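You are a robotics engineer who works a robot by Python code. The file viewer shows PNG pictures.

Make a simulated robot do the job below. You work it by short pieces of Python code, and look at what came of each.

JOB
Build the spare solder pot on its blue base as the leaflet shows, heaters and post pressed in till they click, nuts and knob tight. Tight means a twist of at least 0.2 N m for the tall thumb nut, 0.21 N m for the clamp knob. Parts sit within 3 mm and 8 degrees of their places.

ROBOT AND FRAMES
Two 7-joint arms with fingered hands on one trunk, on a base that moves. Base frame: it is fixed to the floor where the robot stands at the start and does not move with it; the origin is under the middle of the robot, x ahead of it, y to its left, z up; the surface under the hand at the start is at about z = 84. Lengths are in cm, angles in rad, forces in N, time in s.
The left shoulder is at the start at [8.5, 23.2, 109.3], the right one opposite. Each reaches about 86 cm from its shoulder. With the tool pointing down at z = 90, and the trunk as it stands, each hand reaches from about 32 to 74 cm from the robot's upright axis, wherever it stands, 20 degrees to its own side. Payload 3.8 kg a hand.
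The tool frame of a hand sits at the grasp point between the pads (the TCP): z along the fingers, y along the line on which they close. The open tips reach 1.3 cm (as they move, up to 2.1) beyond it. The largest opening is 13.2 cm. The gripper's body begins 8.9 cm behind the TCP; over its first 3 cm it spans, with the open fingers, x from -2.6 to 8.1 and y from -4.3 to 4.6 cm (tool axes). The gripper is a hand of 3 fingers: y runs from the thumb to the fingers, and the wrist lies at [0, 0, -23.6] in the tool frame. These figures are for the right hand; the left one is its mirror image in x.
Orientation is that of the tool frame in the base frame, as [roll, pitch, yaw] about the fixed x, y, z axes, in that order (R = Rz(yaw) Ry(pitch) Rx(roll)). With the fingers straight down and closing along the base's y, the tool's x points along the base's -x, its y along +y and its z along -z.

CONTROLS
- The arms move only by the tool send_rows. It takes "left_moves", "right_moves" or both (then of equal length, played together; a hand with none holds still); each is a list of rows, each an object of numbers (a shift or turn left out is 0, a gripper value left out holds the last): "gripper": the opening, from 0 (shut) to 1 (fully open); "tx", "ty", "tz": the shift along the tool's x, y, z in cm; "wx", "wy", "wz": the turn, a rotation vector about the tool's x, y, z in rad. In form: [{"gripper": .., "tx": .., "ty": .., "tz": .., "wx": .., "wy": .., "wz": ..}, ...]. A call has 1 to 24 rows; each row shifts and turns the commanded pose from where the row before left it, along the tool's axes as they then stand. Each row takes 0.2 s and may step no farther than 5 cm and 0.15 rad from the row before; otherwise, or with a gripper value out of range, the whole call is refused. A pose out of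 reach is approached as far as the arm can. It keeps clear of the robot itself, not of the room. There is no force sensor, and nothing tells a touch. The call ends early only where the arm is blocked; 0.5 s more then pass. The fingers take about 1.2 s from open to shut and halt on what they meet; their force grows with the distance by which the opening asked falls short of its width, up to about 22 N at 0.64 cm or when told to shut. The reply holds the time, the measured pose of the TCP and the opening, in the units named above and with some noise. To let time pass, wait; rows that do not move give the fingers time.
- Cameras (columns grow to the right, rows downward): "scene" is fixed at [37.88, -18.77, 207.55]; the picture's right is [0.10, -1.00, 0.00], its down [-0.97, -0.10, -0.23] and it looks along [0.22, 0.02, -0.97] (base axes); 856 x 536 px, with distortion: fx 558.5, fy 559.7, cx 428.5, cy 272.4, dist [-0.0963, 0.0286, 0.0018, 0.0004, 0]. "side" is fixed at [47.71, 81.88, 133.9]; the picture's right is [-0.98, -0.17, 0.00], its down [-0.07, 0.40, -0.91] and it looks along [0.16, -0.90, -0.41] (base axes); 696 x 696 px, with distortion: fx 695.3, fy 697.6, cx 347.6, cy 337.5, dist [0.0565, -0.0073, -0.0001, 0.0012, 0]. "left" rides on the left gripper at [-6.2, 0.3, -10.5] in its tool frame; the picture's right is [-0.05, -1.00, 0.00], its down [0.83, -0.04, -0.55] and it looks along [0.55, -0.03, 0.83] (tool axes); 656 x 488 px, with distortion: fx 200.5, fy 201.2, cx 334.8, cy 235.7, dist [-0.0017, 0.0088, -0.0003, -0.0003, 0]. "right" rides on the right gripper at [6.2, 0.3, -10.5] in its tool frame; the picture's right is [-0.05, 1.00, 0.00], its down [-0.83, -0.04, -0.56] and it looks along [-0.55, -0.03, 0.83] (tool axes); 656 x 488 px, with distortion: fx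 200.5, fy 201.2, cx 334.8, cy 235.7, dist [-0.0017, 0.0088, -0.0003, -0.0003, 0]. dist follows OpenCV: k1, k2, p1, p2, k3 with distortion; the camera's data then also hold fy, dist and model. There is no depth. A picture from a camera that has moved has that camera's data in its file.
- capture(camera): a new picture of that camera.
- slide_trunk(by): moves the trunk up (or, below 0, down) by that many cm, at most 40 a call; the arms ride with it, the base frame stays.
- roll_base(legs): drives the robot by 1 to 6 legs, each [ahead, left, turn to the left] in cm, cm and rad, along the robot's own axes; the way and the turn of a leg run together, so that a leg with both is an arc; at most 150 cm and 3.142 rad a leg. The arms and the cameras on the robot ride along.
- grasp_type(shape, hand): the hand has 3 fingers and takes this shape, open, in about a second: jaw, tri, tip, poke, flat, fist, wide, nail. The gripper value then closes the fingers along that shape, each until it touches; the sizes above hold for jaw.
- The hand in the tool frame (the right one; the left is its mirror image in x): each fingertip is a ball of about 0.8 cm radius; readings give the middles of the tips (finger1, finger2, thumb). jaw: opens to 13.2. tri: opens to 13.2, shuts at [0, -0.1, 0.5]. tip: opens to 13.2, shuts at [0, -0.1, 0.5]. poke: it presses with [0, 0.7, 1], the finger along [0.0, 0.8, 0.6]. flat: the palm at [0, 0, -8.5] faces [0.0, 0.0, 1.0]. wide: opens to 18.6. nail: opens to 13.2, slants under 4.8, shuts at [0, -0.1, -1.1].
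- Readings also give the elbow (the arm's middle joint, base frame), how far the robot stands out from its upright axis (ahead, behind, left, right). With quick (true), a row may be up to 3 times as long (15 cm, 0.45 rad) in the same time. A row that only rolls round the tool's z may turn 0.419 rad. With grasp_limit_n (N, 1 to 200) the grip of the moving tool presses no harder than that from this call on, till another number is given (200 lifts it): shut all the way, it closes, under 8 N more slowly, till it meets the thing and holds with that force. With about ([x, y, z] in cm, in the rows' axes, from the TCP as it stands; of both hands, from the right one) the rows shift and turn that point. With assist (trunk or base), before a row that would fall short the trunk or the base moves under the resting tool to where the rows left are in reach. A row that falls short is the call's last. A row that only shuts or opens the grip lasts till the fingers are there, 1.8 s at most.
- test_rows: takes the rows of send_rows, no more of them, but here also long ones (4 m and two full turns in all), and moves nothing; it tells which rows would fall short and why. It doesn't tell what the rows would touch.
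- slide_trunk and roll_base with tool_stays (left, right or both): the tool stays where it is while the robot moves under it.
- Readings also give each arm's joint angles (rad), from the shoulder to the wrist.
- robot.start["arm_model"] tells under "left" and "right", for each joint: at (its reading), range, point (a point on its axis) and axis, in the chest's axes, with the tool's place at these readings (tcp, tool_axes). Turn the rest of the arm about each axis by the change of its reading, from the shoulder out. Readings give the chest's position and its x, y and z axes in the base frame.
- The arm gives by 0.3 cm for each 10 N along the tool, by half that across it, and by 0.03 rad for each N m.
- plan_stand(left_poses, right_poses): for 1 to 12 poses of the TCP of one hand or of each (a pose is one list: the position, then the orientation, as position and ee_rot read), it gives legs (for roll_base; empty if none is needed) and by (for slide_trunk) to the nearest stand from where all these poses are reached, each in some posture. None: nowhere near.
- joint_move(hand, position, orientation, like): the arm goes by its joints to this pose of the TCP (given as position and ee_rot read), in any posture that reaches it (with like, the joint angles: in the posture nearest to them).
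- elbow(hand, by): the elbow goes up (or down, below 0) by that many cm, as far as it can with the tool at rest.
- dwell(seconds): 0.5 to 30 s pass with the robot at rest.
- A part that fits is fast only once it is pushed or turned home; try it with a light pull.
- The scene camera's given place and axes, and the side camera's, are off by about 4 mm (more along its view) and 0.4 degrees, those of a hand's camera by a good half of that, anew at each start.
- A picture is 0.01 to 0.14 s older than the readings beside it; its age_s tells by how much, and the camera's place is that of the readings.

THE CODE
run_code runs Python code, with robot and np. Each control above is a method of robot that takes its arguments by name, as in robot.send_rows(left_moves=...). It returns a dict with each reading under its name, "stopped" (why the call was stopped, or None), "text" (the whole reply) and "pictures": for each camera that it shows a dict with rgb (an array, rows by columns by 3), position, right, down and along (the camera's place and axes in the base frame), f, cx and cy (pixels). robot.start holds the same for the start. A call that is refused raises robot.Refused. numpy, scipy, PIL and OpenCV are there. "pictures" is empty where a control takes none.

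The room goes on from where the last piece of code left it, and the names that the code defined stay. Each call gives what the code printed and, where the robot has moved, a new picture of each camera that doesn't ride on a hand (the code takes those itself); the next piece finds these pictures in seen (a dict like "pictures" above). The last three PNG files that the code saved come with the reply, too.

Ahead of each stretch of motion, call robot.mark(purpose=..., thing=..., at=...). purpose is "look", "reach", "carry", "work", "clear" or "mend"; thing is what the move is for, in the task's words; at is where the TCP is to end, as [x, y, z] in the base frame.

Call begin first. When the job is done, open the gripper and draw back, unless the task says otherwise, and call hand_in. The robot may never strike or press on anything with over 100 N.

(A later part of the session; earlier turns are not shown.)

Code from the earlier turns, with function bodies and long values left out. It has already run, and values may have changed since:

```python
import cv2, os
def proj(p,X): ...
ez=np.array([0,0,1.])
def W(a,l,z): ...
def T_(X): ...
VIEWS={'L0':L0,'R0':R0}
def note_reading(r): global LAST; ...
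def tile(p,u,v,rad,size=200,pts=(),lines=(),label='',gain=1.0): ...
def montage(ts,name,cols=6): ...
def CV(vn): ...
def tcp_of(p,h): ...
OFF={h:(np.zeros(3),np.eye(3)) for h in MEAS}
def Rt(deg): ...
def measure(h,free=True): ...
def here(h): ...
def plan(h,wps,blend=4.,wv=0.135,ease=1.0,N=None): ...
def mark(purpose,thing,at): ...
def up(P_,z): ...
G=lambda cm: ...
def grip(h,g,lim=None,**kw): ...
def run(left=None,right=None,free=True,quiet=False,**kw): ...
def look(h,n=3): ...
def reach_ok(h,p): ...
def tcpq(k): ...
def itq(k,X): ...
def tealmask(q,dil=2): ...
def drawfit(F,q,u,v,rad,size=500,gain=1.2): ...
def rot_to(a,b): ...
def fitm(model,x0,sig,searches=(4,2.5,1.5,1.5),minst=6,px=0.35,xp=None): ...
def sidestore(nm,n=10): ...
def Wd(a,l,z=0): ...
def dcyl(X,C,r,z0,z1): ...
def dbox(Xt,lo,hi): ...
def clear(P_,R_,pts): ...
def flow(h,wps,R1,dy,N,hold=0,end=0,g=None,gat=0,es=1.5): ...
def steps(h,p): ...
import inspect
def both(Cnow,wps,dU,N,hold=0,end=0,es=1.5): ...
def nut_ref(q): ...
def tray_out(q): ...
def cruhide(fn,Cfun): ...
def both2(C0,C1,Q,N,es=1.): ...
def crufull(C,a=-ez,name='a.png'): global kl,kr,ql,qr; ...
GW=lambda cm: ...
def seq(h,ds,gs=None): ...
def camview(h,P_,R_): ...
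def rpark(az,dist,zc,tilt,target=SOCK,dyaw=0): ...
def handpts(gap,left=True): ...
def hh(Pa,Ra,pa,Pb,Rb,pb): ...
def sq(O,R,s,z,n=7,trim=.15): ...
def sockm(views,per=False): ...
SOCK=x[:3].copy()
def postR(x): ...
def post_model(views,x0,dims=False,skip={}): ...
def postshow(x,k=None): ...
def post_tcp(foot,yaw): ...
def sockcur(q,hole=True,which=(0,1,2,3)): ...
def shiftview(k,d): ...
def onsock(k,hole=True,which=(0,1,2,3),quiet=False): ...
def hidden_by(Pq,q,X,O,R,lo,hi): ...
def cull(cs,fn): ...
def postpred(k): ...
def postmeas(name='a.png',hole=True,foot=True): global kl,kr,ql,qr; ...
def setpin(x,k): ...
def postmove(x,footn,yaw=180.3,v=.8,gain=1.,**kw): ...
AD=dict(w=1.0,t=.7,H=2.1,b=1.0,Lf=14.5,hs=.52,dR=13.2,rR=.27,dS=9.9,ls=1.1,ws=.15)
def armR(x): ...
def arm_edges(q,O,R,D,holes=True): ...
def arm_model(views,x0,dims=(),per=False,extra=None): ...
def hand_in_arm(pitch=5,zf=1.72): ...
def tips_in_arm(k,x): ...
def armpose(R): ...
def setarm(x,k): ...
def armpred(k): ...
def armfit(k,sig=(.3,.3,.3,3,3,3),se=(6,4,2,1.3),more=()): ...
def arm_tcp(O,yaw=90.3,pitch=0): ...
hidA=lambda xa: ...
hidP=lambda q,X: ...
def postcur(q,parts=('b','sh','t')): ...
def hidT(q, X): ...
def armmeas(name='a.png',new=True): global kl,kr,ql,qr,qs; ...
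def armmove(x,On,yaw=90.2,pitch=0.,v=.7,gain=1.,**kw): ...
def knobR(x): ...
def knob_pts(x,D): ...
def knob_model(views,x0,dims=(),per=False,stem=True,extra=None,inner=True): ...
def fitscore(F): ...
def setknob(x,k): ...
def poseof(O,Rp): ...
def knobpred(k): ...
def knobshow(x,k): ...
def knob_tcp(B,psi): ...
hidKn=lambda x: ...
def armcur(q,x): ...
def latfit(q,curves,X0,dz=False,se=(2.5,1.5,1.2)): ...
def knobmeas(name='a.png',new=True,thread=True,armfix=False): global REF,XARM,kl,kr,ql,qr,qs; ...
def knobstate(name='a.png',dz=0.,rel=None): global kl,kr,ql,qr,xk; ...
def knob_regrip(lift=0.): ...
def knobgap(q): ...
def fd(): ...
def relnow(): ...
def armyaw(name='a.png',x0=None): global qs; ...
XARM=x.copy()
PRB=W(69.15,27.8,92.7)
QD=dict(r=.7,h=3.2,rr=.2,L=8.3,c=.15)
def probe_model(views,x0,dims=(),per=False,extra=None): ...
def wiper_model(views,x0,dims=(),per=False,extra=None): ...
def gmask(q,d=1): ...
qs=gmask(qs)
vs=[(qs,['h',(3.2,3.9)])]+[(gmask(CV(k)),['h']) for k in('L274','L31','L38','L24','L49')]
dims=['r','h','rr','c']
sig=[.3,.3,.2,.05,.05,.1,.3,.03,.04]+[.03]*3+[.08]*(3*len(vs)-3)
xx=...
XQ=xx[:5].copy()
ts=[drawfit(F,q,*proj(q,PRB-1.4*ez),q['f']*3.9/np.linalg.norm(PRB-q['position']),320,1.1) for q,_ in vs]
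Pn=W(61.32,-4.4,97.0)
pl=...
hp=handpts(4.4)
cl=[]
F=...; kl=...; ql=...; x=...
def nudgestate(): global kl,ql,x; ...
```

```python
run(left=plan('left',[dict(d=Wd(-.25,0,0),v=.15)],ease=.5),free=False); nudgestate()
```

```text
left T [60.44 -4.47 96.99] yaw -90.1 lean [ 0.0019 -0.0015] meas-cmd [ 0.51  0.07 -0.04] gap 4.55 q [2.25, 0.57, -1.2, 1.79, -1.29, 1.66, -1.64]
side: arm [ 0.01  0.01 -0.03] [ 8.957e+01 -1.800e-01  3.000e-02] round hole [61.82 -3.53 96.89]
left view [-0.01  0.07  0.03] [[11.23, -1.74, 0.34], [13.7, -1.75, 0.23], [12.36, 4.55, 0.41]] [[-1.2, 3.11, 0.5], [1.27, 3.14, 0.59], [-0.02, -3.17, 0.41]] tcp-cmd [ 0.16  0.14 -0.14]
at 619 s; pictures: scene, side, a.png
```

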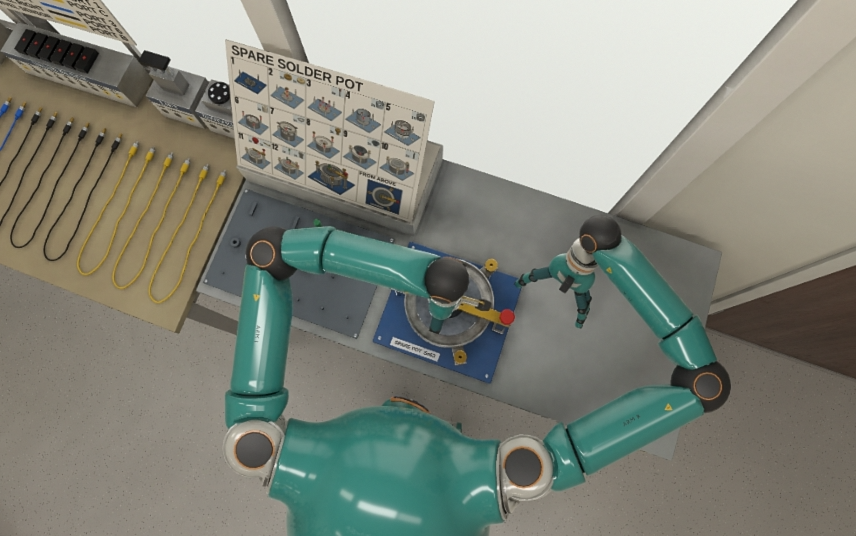

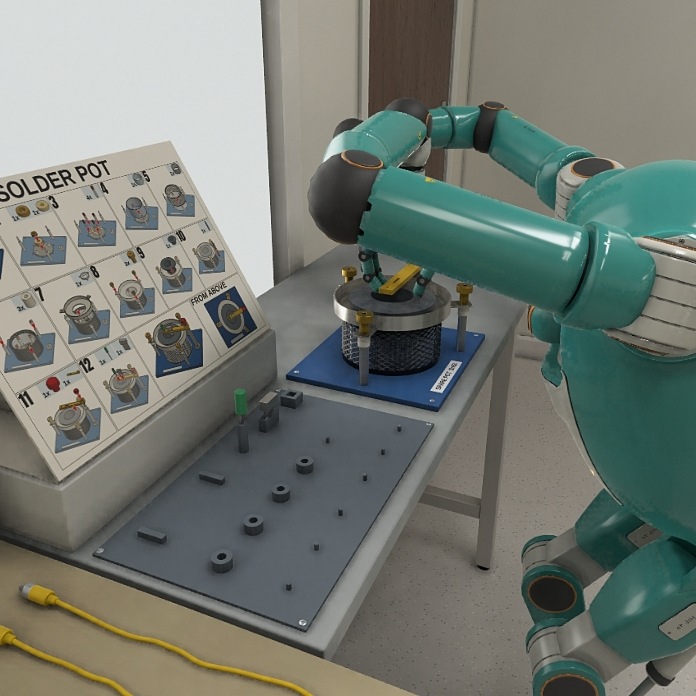

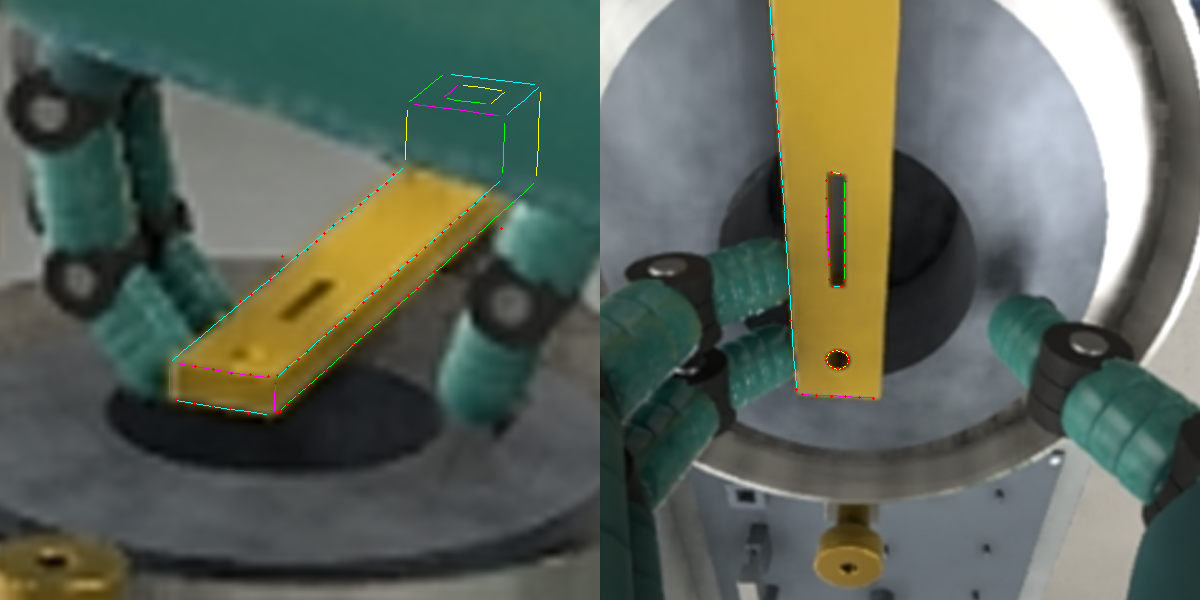

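```python
TQ=np.array([.05,.25,-.55])
Pg=XQ[:3]-Rt(0)@TQ; Ph=Pg+3.4*ez
mark('clear','yellow arm',here('left')[0]+4*ez)
pl=flow('left',[dict(d=Wd(.9,0,.1),v=.7,b=.3),dict(d=4.6*ez,v=2.6,b=2.5),dict(p=W(67,19,101),v=4.2,b=4),dict(p=Ph+2.6*ez,v=3.5,b=2),dict(p=Ph,v=2)],Rt(0),90,16,hold=3,end=1,g=G(3.4),gat=5)
hp=handpts(4.4); cl=[]
for a in pl:
    Pa,Ra_=a[0]+OFF['left'][0],OFF['left'][1]@a[1]; c2=clear(Pa,Ra_,hp); X=Pa+hp[:,:3]@Ra_.T; Xt=np.array([T_(x) for x in X])
    cl.append((c2['tray'],c2['nuts'],round((dcyl(X,XQ[:3],.7,85,92.9)-hp[:,3]).min(),1),round((dbox(Xt,(60.6,-18.2,96),(63.1,-2.4,96.9))-hp[:,3]).min(),1),round(((75.6+np.maximum(0,Xt[:,2]-90)*.45-Xt[:,0]-hp[:,3])*.9+99*(Xt[:,1]<5)).min(),1)))
print(np.array(cl).T,steps('left',pl))
if np.array(cl)[3:].min()>1 and reach_ok('left',pl) and steps('left',pl)[1]<.15:
    mark('reach','probe',Ph); run(left=pl); kl,ql=look('left',6); ql=gmask(ql); qs=gmask(sidestore('probe0',8))
    F=fitm(probe_model([(ql,['h'])],XQ),XQ,[.3,.3,.1,.01,.01],searches=(6,4,2,1.3)); xq=F['x']; print(np.round(T_(xq[:3]),2),np.round(T_(np.r_[xq[3:5],0]),3),F['rms'])
    F1,x=armyaw(x0=np.r_[XARM[:3],x[3:]])
    montage([drawfit(F,ql,*proj(ql,xq[:3]),90,700,1.2),drawfit(F1,qs,395,280,38,700,1.2)],'a.png')
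```

```text
[[  0.8   1.    3.1   5.    5.3   5.2   5.1   6.    8.   10.5  12.9  15.
   17.1  19.   19.   18.7]
 [  6.1   6.3   7.2   8.4   6.1   4.8   4.    3.8   4.9   7.2   9.6  11.7
   13.9  16.   15.9  15.7]
 [ 30.6  30.5  30.9  30.4  26.8  23.2  19.7  16.4  13.2  10.4   7.9   6.2
    5.    4.3   3.1   2.5]
 [ -0.3   0.2   1.5   3.4   3.9   5.2   7.5  10.1  12.7  15.4  17.9  20.
   22.3  24.5  24.7  24.6]
 [111.4 111.  111.8 112.3 111.6  12.6  11.1  10.5  10.    9.3   8.1   7.1
    6.2   5.3   4.7   4.4]] (np.float64(3.45), np.float64(0.148))
left T [69.45 27.74 95.6 ] yaw 0.2 lean [0.0029 0.0003] meas-cmd [ 0.57 -0.05 -0.04] gap 3.44 q [2.09, 1.24, -1.33, 1.64, -1.33, 1.66, -0.92]
[69.17 27.91 92.8 ] [ 0.    -0.018  0.   ] [(12, 0.15), (12, 0.16), (12, 0.18), (12, 0.08)]
side: arm [ 0.01  0.01 -0.03] [ 8.657e+01 -1.800e-01  3.000e-02] round hole [62.53 -3.56 96.89]
at 623 s; pictures: scene, side, a.png
```

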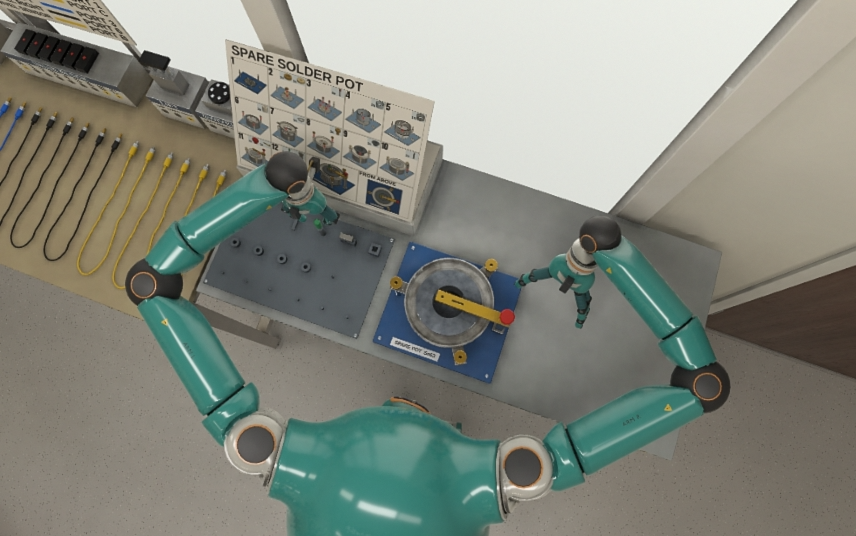

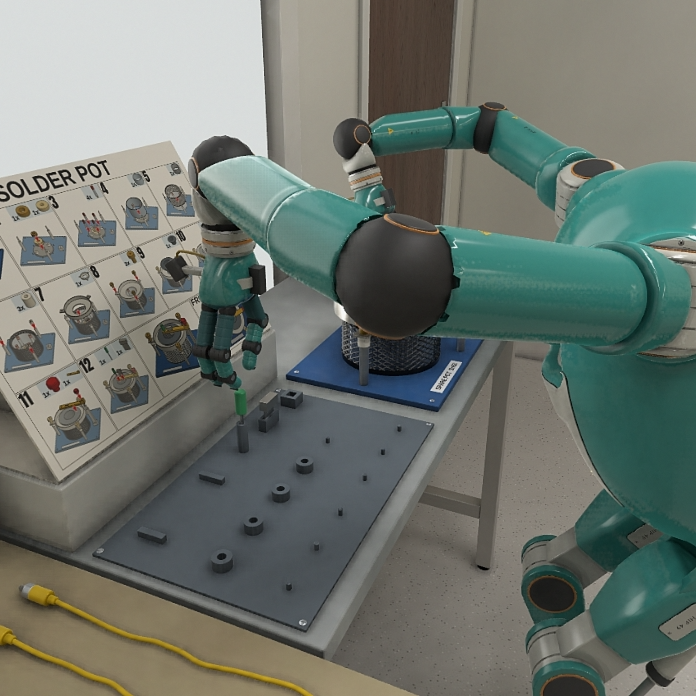

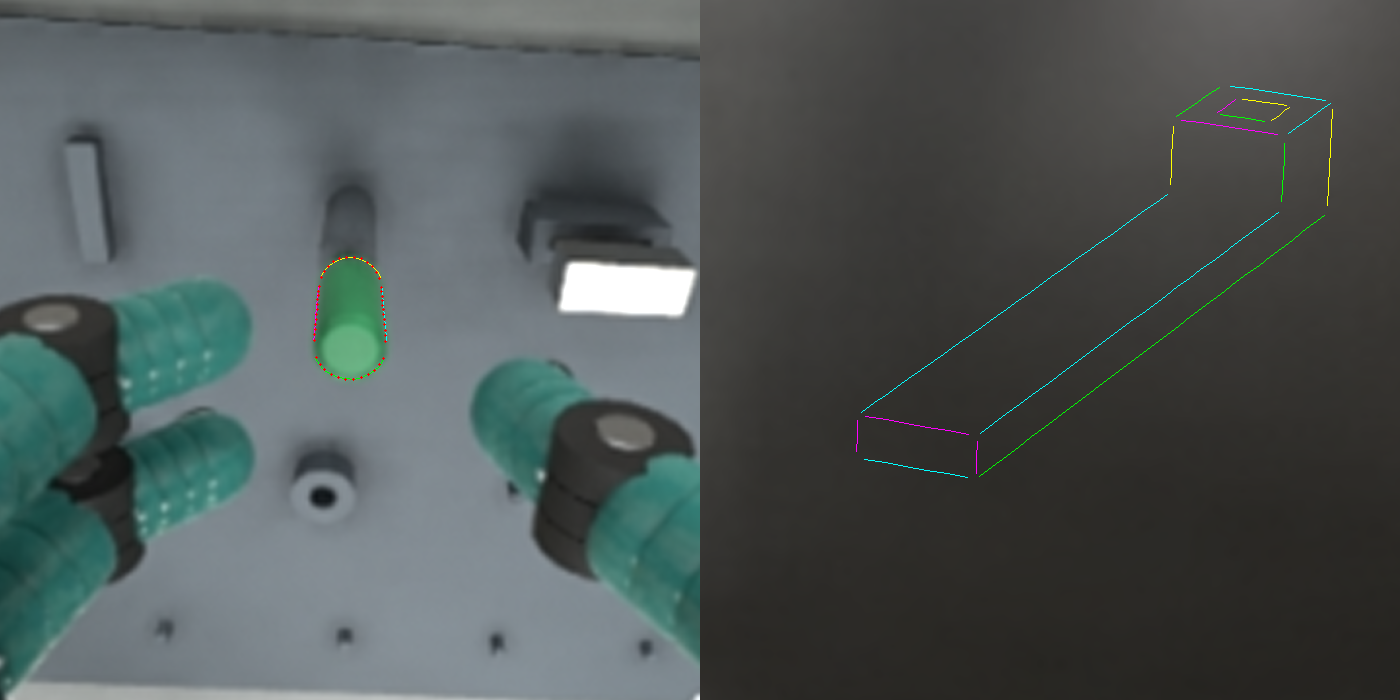

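```python
x=XARM.copy()
QIN={}
def setprobe(x,k):
    P_,R_=tcpq(k); up_=np.r_[x[3:5],1]; QIN.update(O=itq(k,x[:3]),A=R_.T@up_/np.linalg.norm(up_))
def probepred(k):
    P_,R_=tcpq(k); a=R_@QIN['A']; return np.r_[P_+R_@QIN['O'],a[:2]/a[2]]
def probeshow(x,k):
    a=np.r_[x[3:5],1]; a/=np.linalg.norm(a); tip=x[:3]-QD['L']*a; print(k,'top',np.round(T_(x[:3]),2),'tip',np.round(T_(tip),2),'lean',np.round(T_(a)[:2],3),'in tool',np.round(itq(k,x[:3]),2),np.round(itq(k,tip),2)); return tip,a
QD['L']=8.55
Pg=xq[:3]-Rt(0)@TQ; mark('reach','probe',Pg); d=Pg-tcpq(kl)[0]
run(left=plan('left',[dict(d=d+1.5*ez,v=1.2,b=.5),dict(d=-1.5*ez,v=.9)],ease=.5),free=False)
kl,ql=look('left',6); ql=gmask(ql); F=fitm(probe_model([(ql,['h'])],xq),xq,[.3,.3,.1,.005,.005],searches=(6,4,2,1.3)); xq=F['x']; probeshow(xq,kl); setprobe(xq,kl); t0=drawfit(F,ql,*proj(ql,xq[:3]),70,660,1.1)
if np.linalg.norm((QIN['O']-TQ)[:2])<.2 and abs(QIN['O'][2]-TQ[2])<.3:
    grip('left',0,lim=10); kl,ql=look('left',4); t1=tile(ql,*proj(ql,xq[:3]),70,660,gain=1.1); qs=sidestore('probe1',6)
    montage([t0,t1,tile(qs,*proj(qs,xq[:3]-2*ez),45,660,gain=1.2)],'a.png')
else: t0.save('a.png')
```

```text
left T [69.1  27.53 92.32] yaw 0.0 lean [ 0.0031 -0.0001] meas-cmd [ 0.45 -0.18  0.04] gap 3.44 q [2.03, 1.25, -1.34, 1.69, -1.37, 1.59, -0.91]
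L320 top [69.05 27.8  92.8 ] tip [69.08 27.96 84.25] lean [-0.003 -0.018] in tool [ 0.04  0.27 -0.48] [0.04 0.43 8.07]
left gap 0.39 tips [[-1.19, 1.06, 0.49], [1.16, 0.93, 0.52], [-0.04, -0.98, 0.46]]
at 626 s; pictures: scene, side, a.png
```

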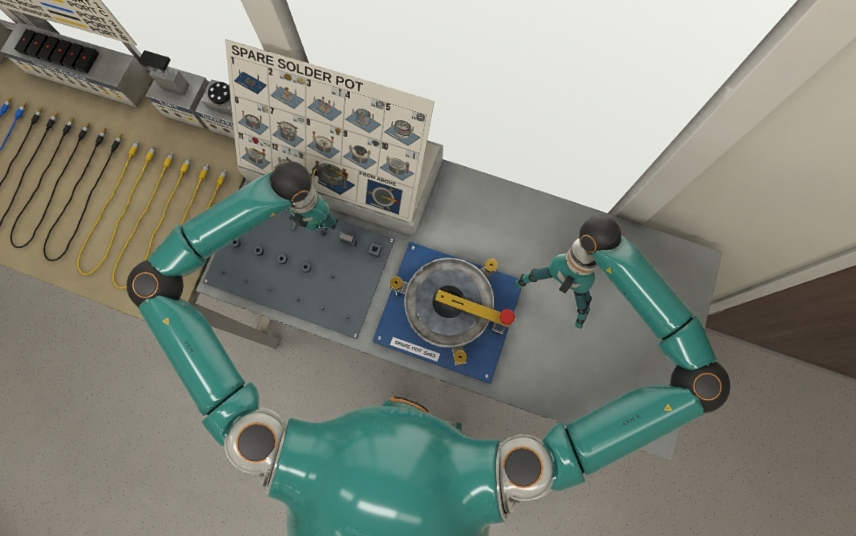

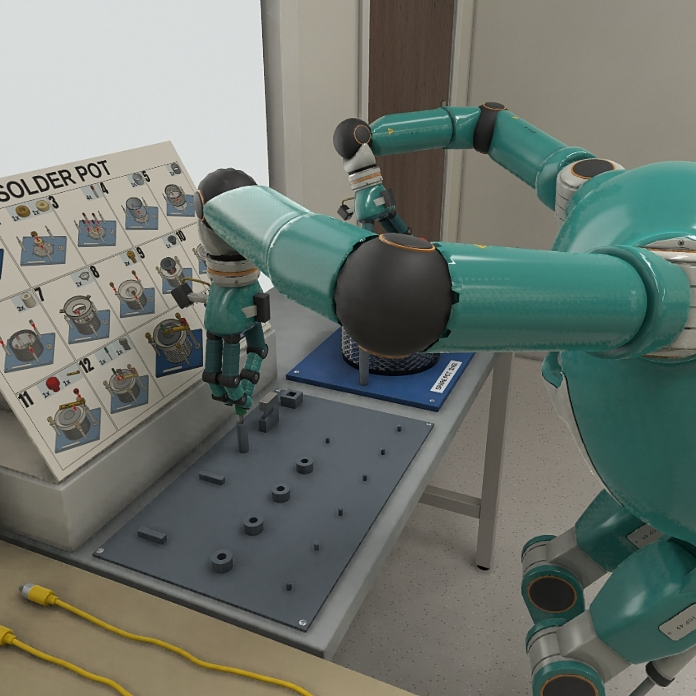

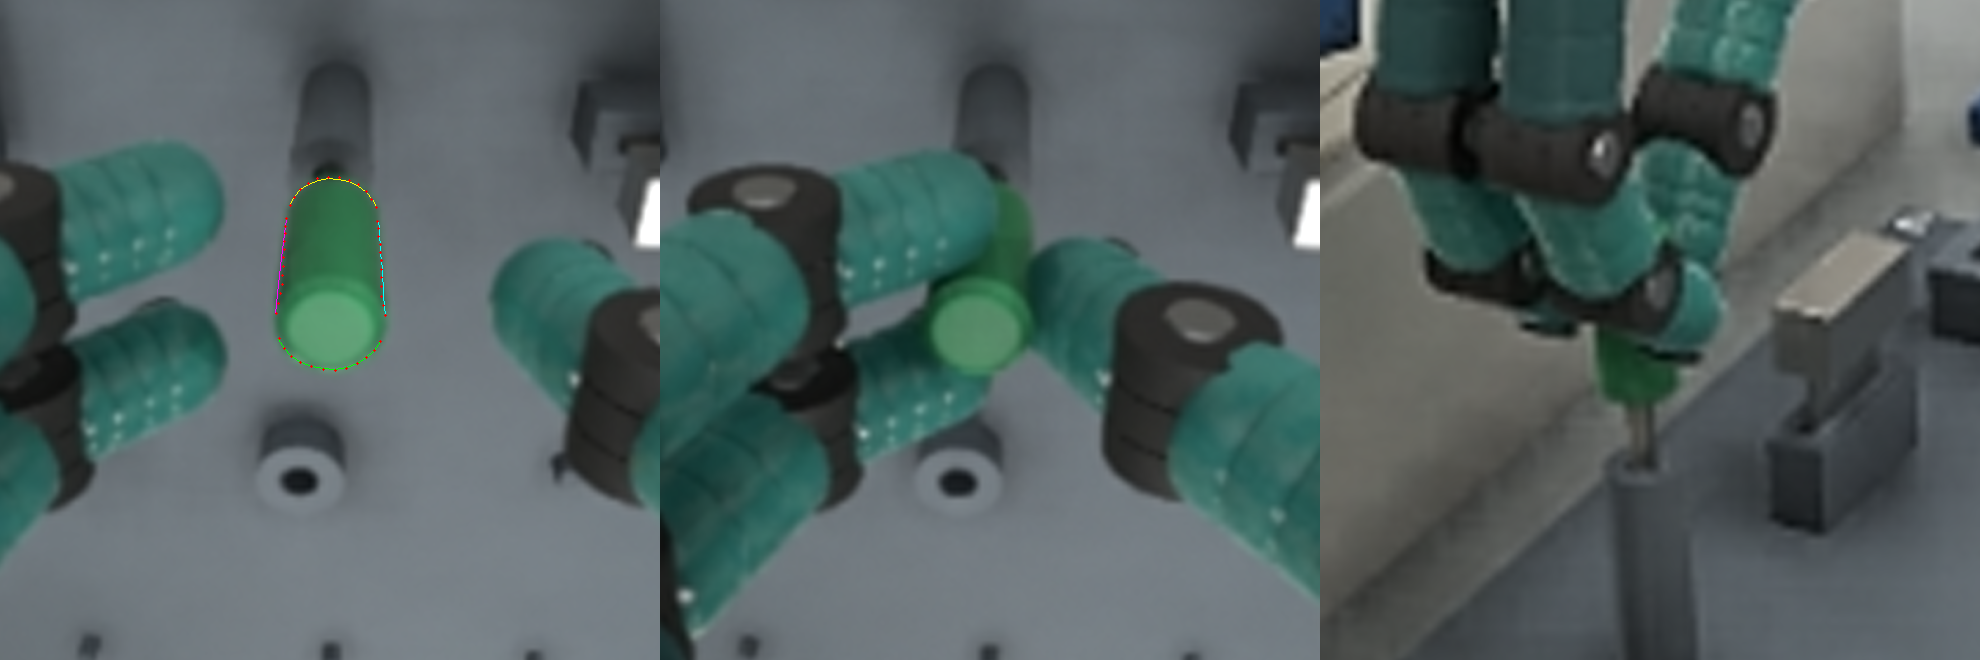

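```python
mark('carry','probe',here('left')[0]+6.5*ez)
run(left=plan('left',[dict(d=6.5*ez,v=1.4)],ease=1.5))
kl,ql=look('left',8); ql=gmask(ql); qs=gmask(sidestore('probe2',10)); print(LAST['left_fingertips'])
QIN['O']=QIN['O']+[0,.15,0]; x0=probepred(kl)
montage([tile(ql,*proj(ql,x0[:3]-2.5*ez),70,800,gain=1.3),tile(qs,*proj(qs,x0[:3]-5*ez),45,800,gain=1.3)],'a.png')
```

```text
left T [69.18 27.59 98.96] yaw 0.2 lean [0.0047 0.0001] meas-cmd [ 0.53 -0.12  0.18] gap 0.35 q [2.17, 1.25, -1.33, 1.62, -1.29, 1.71, -0.93]
[[-1.19, 1.06, 0.49], [1.16, 0.93, 0.52], [-0.04, -0.98, 0.46]]
at 628 s; pictures: scene, side, a.png
```

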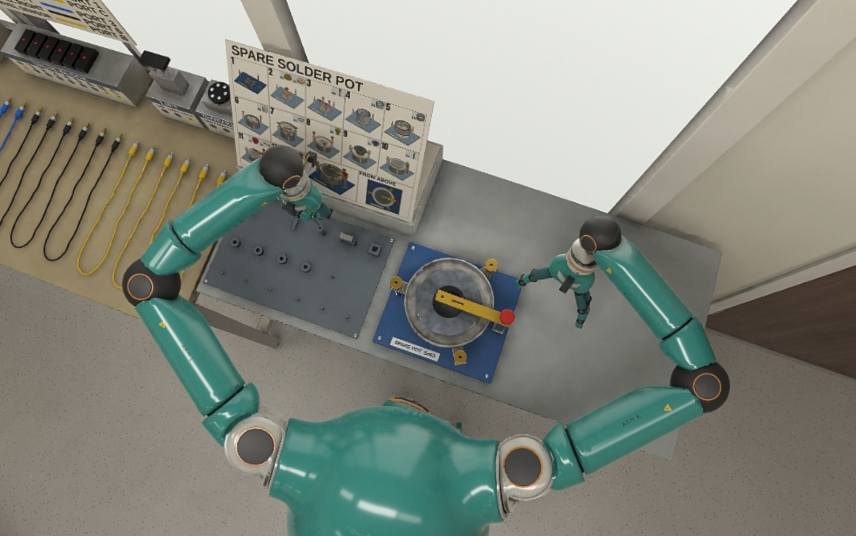

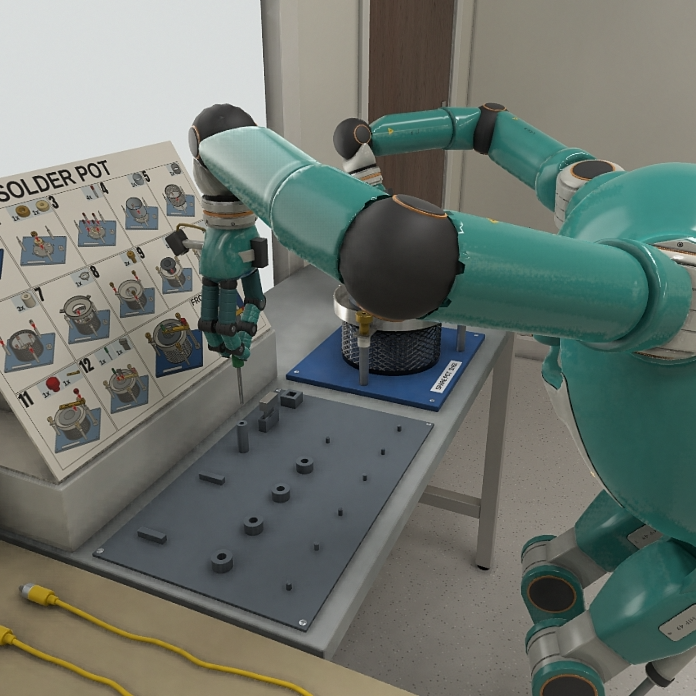

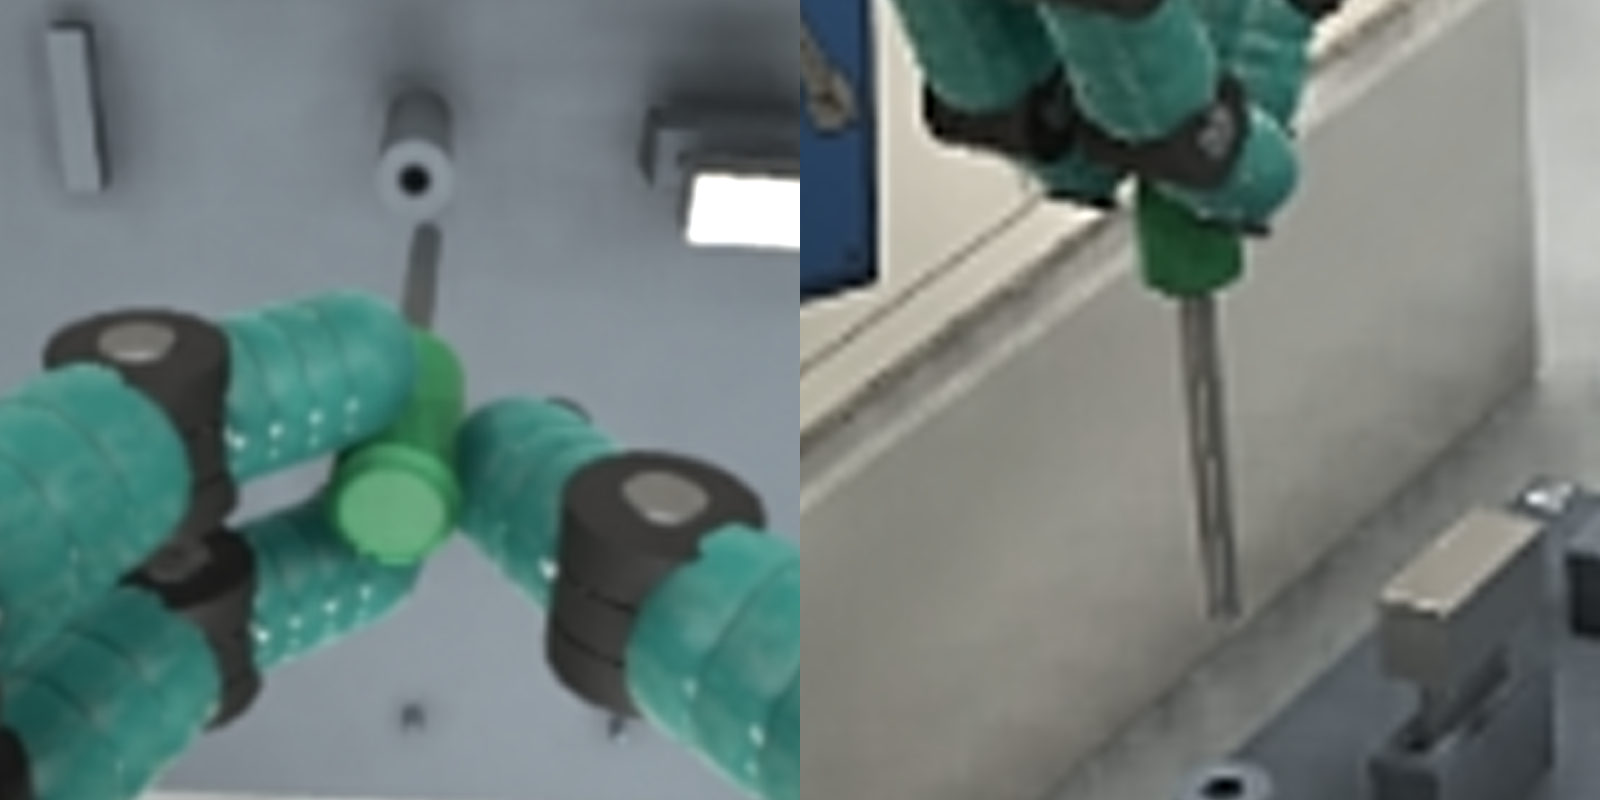

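```python
dims=['rr','L']; vs=[(ql,['h',(5.2,None),'tip']),(qs,['h',(3.2,None),'tip'])]
x1=x0.copy(); x1[3:5]=Wd(0,.05)[:2]; xx=np.r_[x1,.2,8.5,np.zeros(6)]; sig=[.2,.2,.1,.05,.05,.03,.2]+[1e-3]*3+[.12]*3
for se in((5,3),(2,1.3)): F=fitm(probe_model(vs,xx,dims,True),xx,sig,searches=se,xp=np.r_[xx[:7],np.zeros(6)]); xx=F['x']
QD.update(rr=float(xx[5]),L=float(xx[6])); print(QD,np.round(T_(xx[10:13]),2),F['rms']); xq=xx[:5]; probeshow(xq,kl); setprobe(xq,kl)
montage([drawfit(F,ql,*proj(ql,x0[:3]-2.5*ez),50,800,gain=1.3),drawfit(F,qs,*proj(qs,x0[:3]-5*ez),40,800,gain=1.3)],'a.png')
```

```text
Traceback (most recent call last):
  File "code252", line 3, in <module>
    for se in((5,3),(2,1.3)): F=fitm(probe_model(vs,xx,dims,True),xx,sig,searches=se,xp=np.r_[xx[:7],np.zeros(6)]); xx=F['x']
                                ~~~~^^^^^^^^^^^^^^^^^^^^^^^^^^^^^^^^^^^^^^^^^^^^^^^^^^^^^^^^^^^^^^^^^^^^^^^^^^^^^^
  File "code45", line 21, in fitm
    s=least_squares(res,x,x_scale=sig); x=s.x
  File "code45", line 16, in res
    r=[np.sum((proj(c[0],c[1])-E)*nr,1)[ok] for c,(E,nr,ok,wt) in zip(model(x),dat)]
                                                                      ~~~~~^^^
  File "code244", line 21, in <lambda>
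    return lambda x:[(c[0],c[1][ok],c[2]) for c,ok in zip(curves(x),keep) if ok.sum()>=2]
                           ~~~~^^^^
IndexError: boolean index did not match indexed array along axis 0; size of axis is 12 but size of corresponding boolean axis is 13
at 628 s; pictures: none, as the robot has not moved
```

```python
src=inspect.getsource(probe_model).replace("max(4,int(((p[1] or D['L'])-p[0])*4))","max(4,int(((p[1] or 8.5)-p[0])*4))"); exec(src)
xx=np.r_[x1,.2,8.5,np.zeros(6)]
for se in((5,3),(2,1.3)): F=fitm(probe_model(vs,xx,dims,True),xx,sig,searches=se,xp=np.r_[xx[:7],np.zeros(6)]); xx=F['x']
QD.update(rr=float(xx[5]),L=float(xx[6])); print(QD,np.round(T_(xx[10:13]),2),F['rms']); xq=xx[:5]; probeshow(xq,kl); setprobe(xq,kl)
montage([drawfit(F,ql,*proj(ql,x0[:3]-2.5*ez),50,800,gain=1.3),drawfit(F,qs,*proj(qs,x0[:3]-5*ez),40,800,gain=1.3)],'a.png')
```

```text
{'r': 0.6911120401602066, 'h': 2.9743225991853106, 'rr': 0.23274045732736193, 'L': 8.408490609213581, 'c': 0.13962920574693943} [ 0.01  0.02 -0.04] [(4, 0.13), (2, 0.51), (5, 0.09), (3, 0.15), (13, 0.1), (11, 0.05), (4, 0.13), (4, 0.14), (1, 0.2), (12, 0.06), (0, 0), (20, 0.13), (21, 0.05), (4, 0.3)]
L322 top [69.12 28.01 99.44] tip [69.14 27.78 91.03] lean [-0.003  0.026] in tool [ 0.05  0.42 -0.48] [0.07 0.19 7.93]
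at 628 s; pictures: a.png
```

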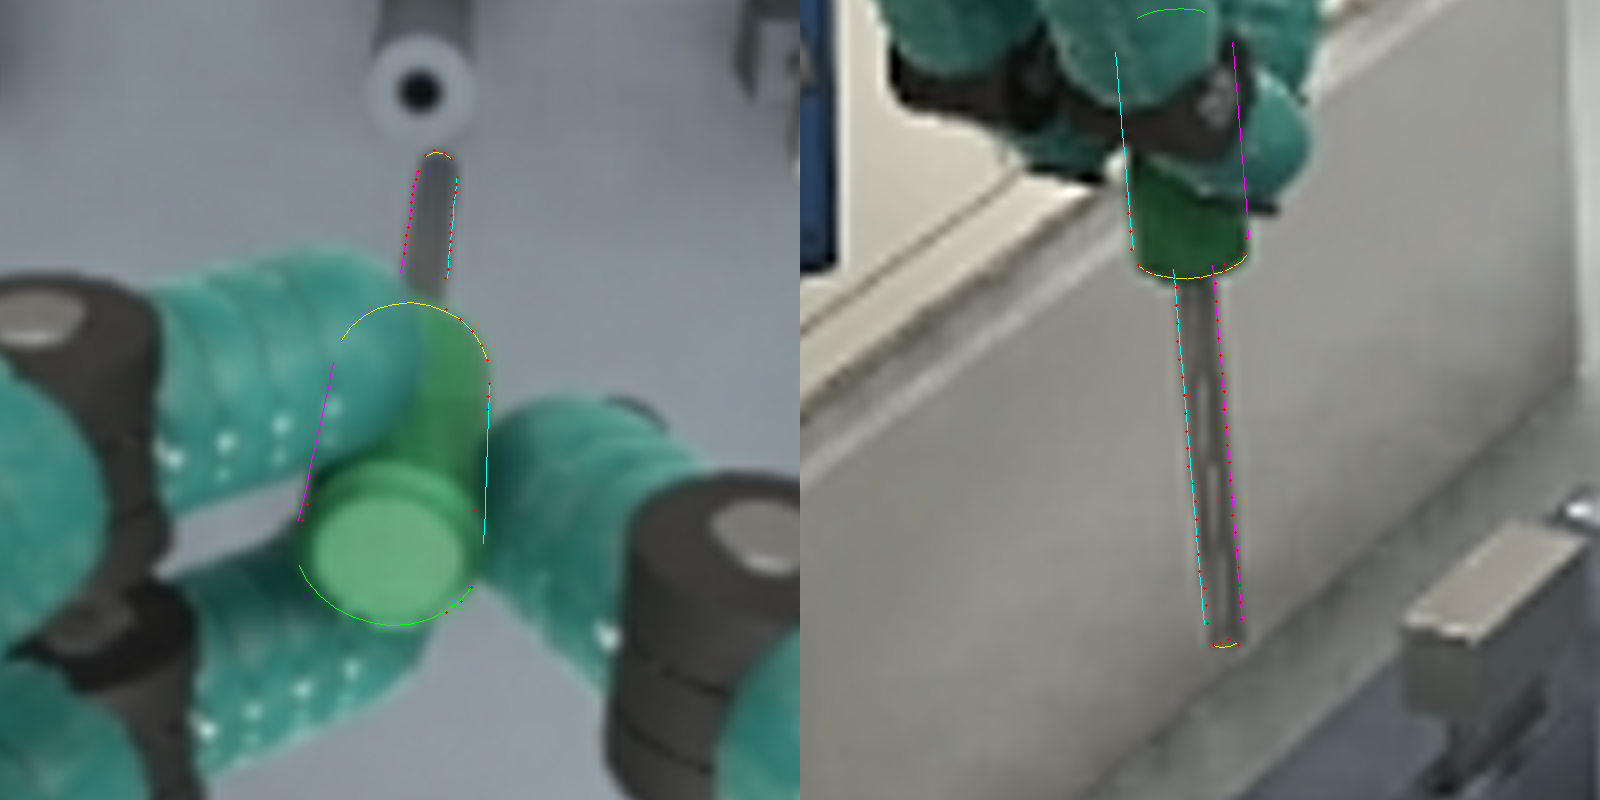

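```python
HOLE=XARM[:3]+armR(XARM)@[AD['dR'],0,AD['t']]; print(T_(HOLE))
def probe_tcp(tip,psi):
    Rh=Rt(psi); Rh=rot_to(Rh@QIN['A'],ez)@Rh; return tip+QD['L']*ez-Rh@QIN['O'],Rh
Ph,Rh=probe_tcp(HOLE+.7*ez,0); Ph=Ph+Wd(.15,0,.05)
pl=plan('left',[dict(p=W(67.5,21,106.3),v=3.6,b=4),dict(p=up(Ph,106.4)+Wd(.4,2),R=Rh,v=4.2,b=1.5),dict(p=Ph,v=1.4)])
cl=[]
for a in pl:
    Pa,Ra_=a[0]+OFF['left'][0],OFF['left'][1]@a[1]; c=clear(Pa,Ra_,np.array([[0,.2,7.7,.25]])); cl.append((c['tray'],c['nuts'],round(T_(Pa)[1],1),round(Pa[2]-7.95,1)))
print(np.array(cl).T,steps('left',pl))
if reach_ok('left',pl) and np.array(cl)[:,:2].min()>1.5:
    mark('carry','probe',Ph); run(left=pl)
    kl,ql=look('left',8); kr,qr=look('right',8); qs=sidestore('probe3',10)
    montage([tile(ql,*proj(ql,HOLE+2*ez),70,660,gain=1.1),tile(qs,*proj(qs,HOLE+2*ez),35,660,gain=1.3),tile(qr,*proj(qr,HOLE+1*ez),55,660,gain=1.3)],'a.png')
```

```text
[61.98517288 -3.53505711 96.88437604]
[[23.  20.6 18.1 14.6 10.7  6.9  3.9  3.4  3.3  2.8  2.6]
 [19.1 16.8 14.7 11.4  7.6  4.2  2.5  4.   6.9  8.   8.5]
 [26.4 24.1 21.5 17.8 13.7  9.7  5.6  1.6 -2.  -3.3 -3.9]
 [92.3 94.9 97.2 98.3 98.4 98.4 98.4 98.4 98.3 97.9 97.6]] (np.float64(4.14), np.float64(0.005))
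left T [ 61.88  -3.82 105.37] yaw 0.2 lean [-0.0038  0.0244] meas-cmd [ 0.22 -0.   -0.01] gap 0.3 q [2.49, 0.6, -1.27, 1.59, -1.08, 1.72, -0.22]
at 630 s; pictures: scene, side, a.png
```

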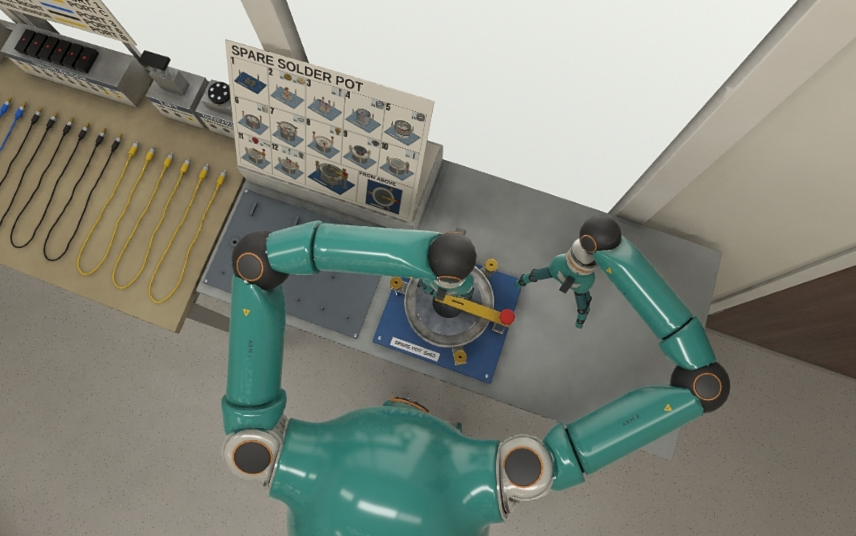

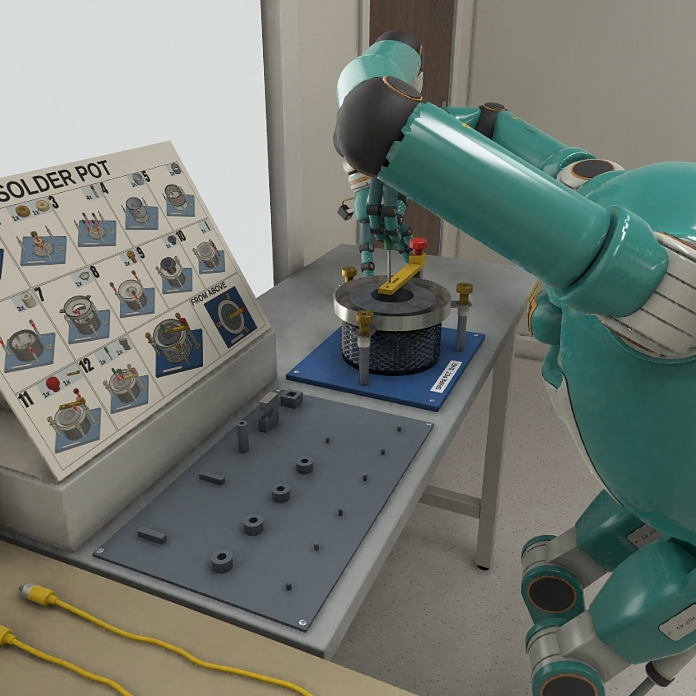

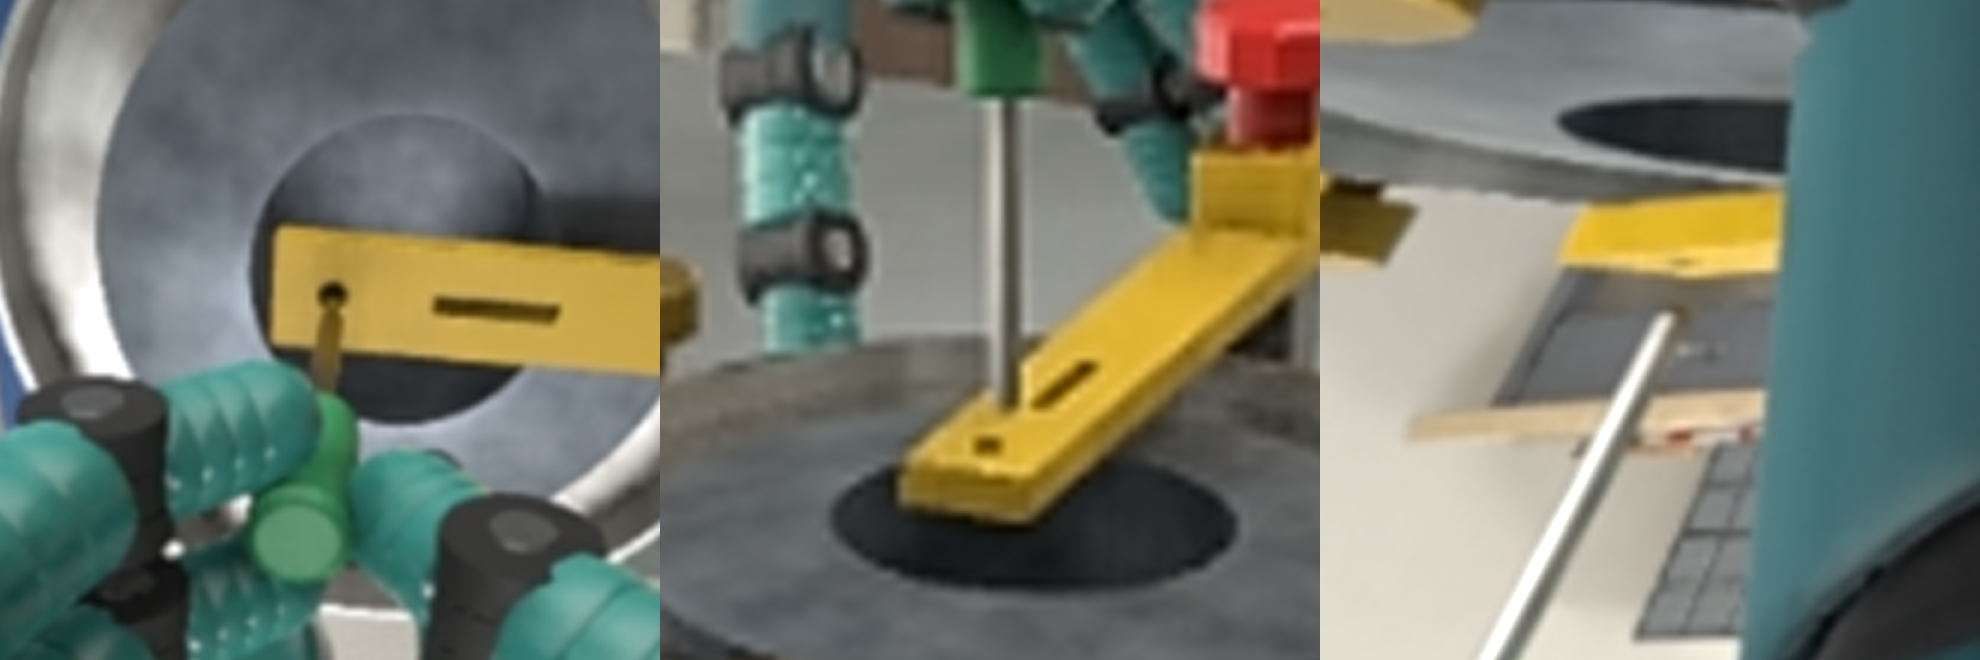

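```python
F1,x=armyaw(x0=XARM); XARM=x.copy(); HOLE=XARM[:3]+armR(XARM)@[AD['dR'],0,AD['t']]; SLOT=XARM[:3]+armR(XARM)@[AD['dS'],0,AD['t']]
def hid_rod(x):
    a=np.r_[x[3:5],1]; a/=np.linalg.norm(a); R=rot_to(ez,a)
    return lambda q,X:hidden_by(None,q,X,x[:3],R,(-.36,-.36,-QD['L']-.1),(.36,.36,0))|hidden_by(None,q,X,x[:3],R,(-.85,-.85,-3.1),(.85,.85,.1))
def onarm(q,hid,smin=7.):
    cs=cull(cull(armcur(q,XARM),lambda q,X:(X-XARM[:3])@armR(XARM)[:,0]<smin),hid)
    v=HOLE-q['position']; v/=np.linalg.norm(v); e1=np.cross(ez,v); e1/=np.linalg.norm(e1); e2=np.cross(v,e1)
    F=fitm(lambda y:[(c[0],c[1]+y[0]*e1+y[1]*e2+y[2]*v,c[2]) for c in cs],[0,0,0],[.3,.3,.08],searches=(4,2.5,1.5,1.2)); d=F['x'][0]*e1+F['x'][1]*e2+F['x'][2]*v
    return d,cs,F
def regviews(hid,new=True,smin=7.):
    global kl,ql,kr,qr,qs
    if new: kl,ql=look('left',8); kr,qr=look('right',8); qs=sidestore('x',10)
    out=[]
    for nm,q,k in(('left',CV(kl),kl),('side',qs,None),('right',CV(kr),kr)):
        d,cs,F=onarm(gmask(q),hid,smin); print(nm,np.round(T_(d),2),'n',sum(n for n,_ in F['rms']),end='; ')
        if k: q=shiftview(k,-d)
        else: q=dict(q); q['position']=q['position']-d
        out.append((gmask(q),[c[1] for c in cs]))
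    print(); ql,qs,qr=[o[0] for o in out]; return [o[1] for o in out]
def probemeas(name='a.png',new=True,depth=0):
    global kl
    if new: kl,_=look('left',1)
    cs=regviews(hid_rod(probepred(kl)),new); x0=probepred(kl); e=None if not depth else QD['L']-depth-.3; tip=[] if depth else ['tip']
    lp=['h']+([(5.2,e)] if depth<2.2 else [])+tip
    vs=[(ql,lp),(qs,['h',(3.2,e)]+tip),(qr,[(max(3.2,x0[2]-100.5),e)]+tip)]
    F=fitm(probe_model(vs,x0),x0,[.2,.2,.1,.02,.02],searches=(4,2.5,1.5,1.2)); x=F['x']; tp,a=probeshow(x,kl); at=x[:3]-a*(x[2]-HOLE[2])/a[2]
    print('  tip-hole',np.round(T_(tp-HOLE),3),'axis at hole',np.round(T_(at-HOLE)[:2],3),'handle gap %.2f'%(x[2]-QD['h']-HOLE[2]),'tcp-cmd',np.round(T_(tcp_of(VIEWS[kl],'left')[0]-here('left')[0]),2)); print(F['rms'])
    ts=[]
    for q,c,rad,dz in zip((ql,qs,qr),cs,(42,26,42),(2.,1.5,1.)): ts.append(tile(q,*proj(q,HOLE+dz*ez),rad,660,lines=[proj(q,X) for X in c]+[proj(q,cc[1]) for cc in F['cur'] if cc[0] is q],gain=1.2))
    montage(ts,name); return x,tp,a
xq,tp,aq=probemeas(new=False)
```

```text
side: arm [ 0.02  0.02 -0.03] [89.15 -0.17  0.2 ] round hole [61.94 -3.53 96.88]
left [0.03 0.05 0.09] n 70; side [ 0.  0. -0.] n 56; right [-0.   -0.01  0.02] n 15; 
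L323 top [ 61.96  -3.47 105.97] tip [61.72 -3.58 97.56] lean [0.028 0.012] in tool [-0.11  0.41 -0.68] [0.1  0.11 7.73]
  tip-hole [-0.216 -0.046  0.679] axis at hole [-0.235 -0.054] handle gap 6.11 tcp-cmd [0. 0. 0.]
[(3, 0.93), (2, 0.77), (6, 0.26), (5, 0.07), (13, 0.17), (10, 0.18), (3, 0.15), (5, 0.09), (3, 0.06), (12, 0.17), (0, 0), (3, 1.38), (13, 0.18), (4, 0.1), (11, 0.41), (12, 0.15), (3, 0.73)]
at 630 s; pictures: a.png
```

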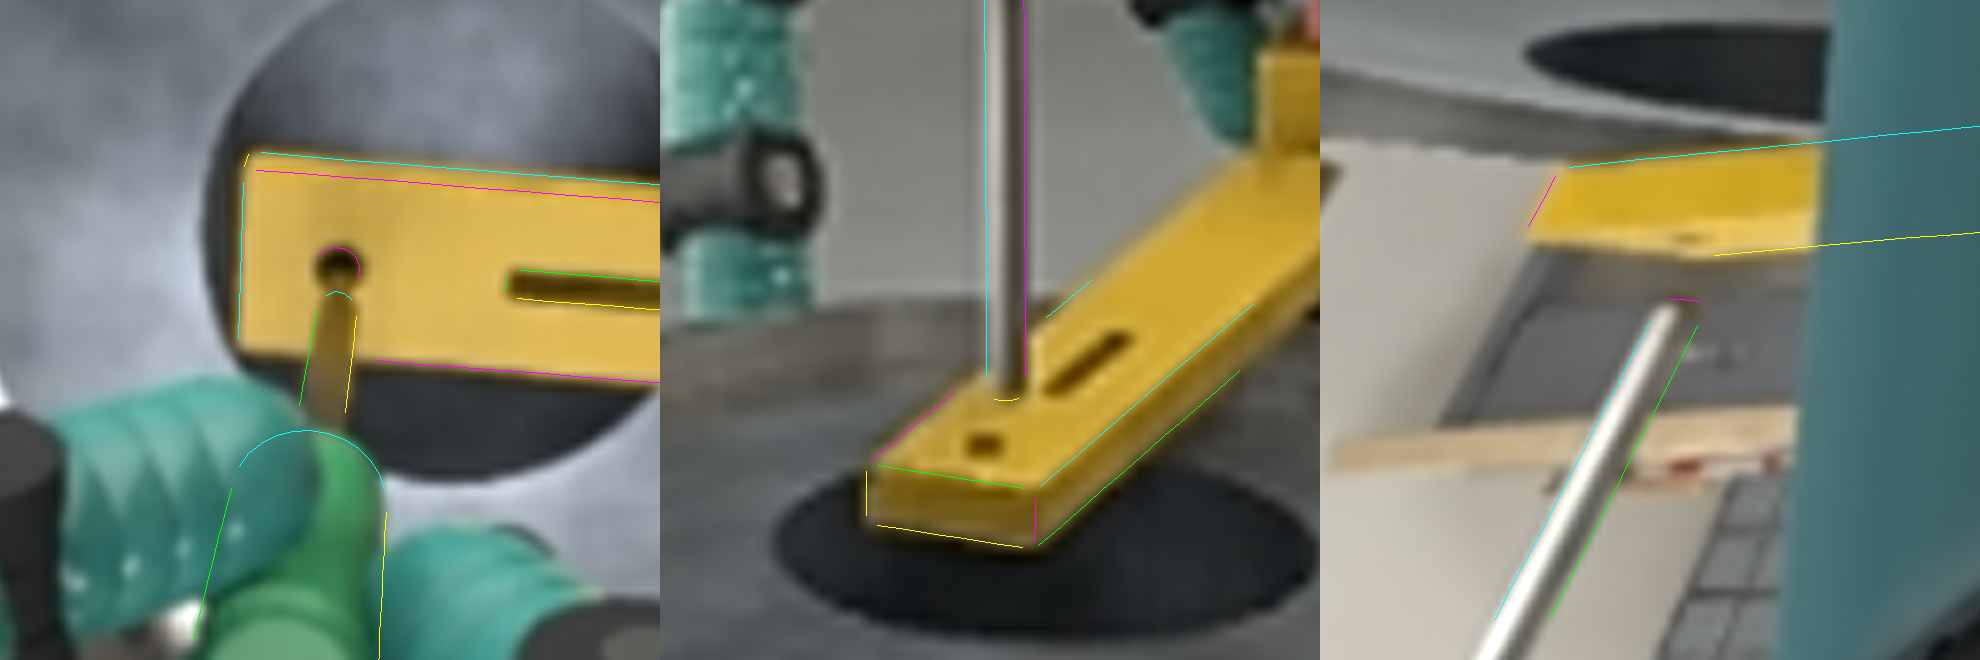

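```python
import inspect
xq,tp,aq=probemeas()
```

```text
left [0.03 0.05 0.08] n 70; side [ 0.  0. -0.] n 56; right [-0.01 -0.02  0.02] n 15; 
L326 top [ 61.95  -3.47 105.97] tip [61.73 -3.58 97.57] lean [0.027 0.013] in tool [-0.11  0.42 -0.68] [0.09 0.11 7.72]
  tip-hole [-0.21  -0.045  0.681] axis at hole [-0.228 -0.054] handle gap 6.11 tcp-cmd [0. 0. 0.]
[(3, 0.99), (2, 0.92), (6, 0.32), (5, 0.02), (13, 0.15), (10, 0.2), (3, 0.2), (5, 0.05), (3, 0.05), (12, 0.13), (0, 0), (2, 0.02), (12, 0.21), (4, 0.09), (11, 0.41), (12, 0.15), (3, 0.71)]
at 630 s; pictures: a.png
```

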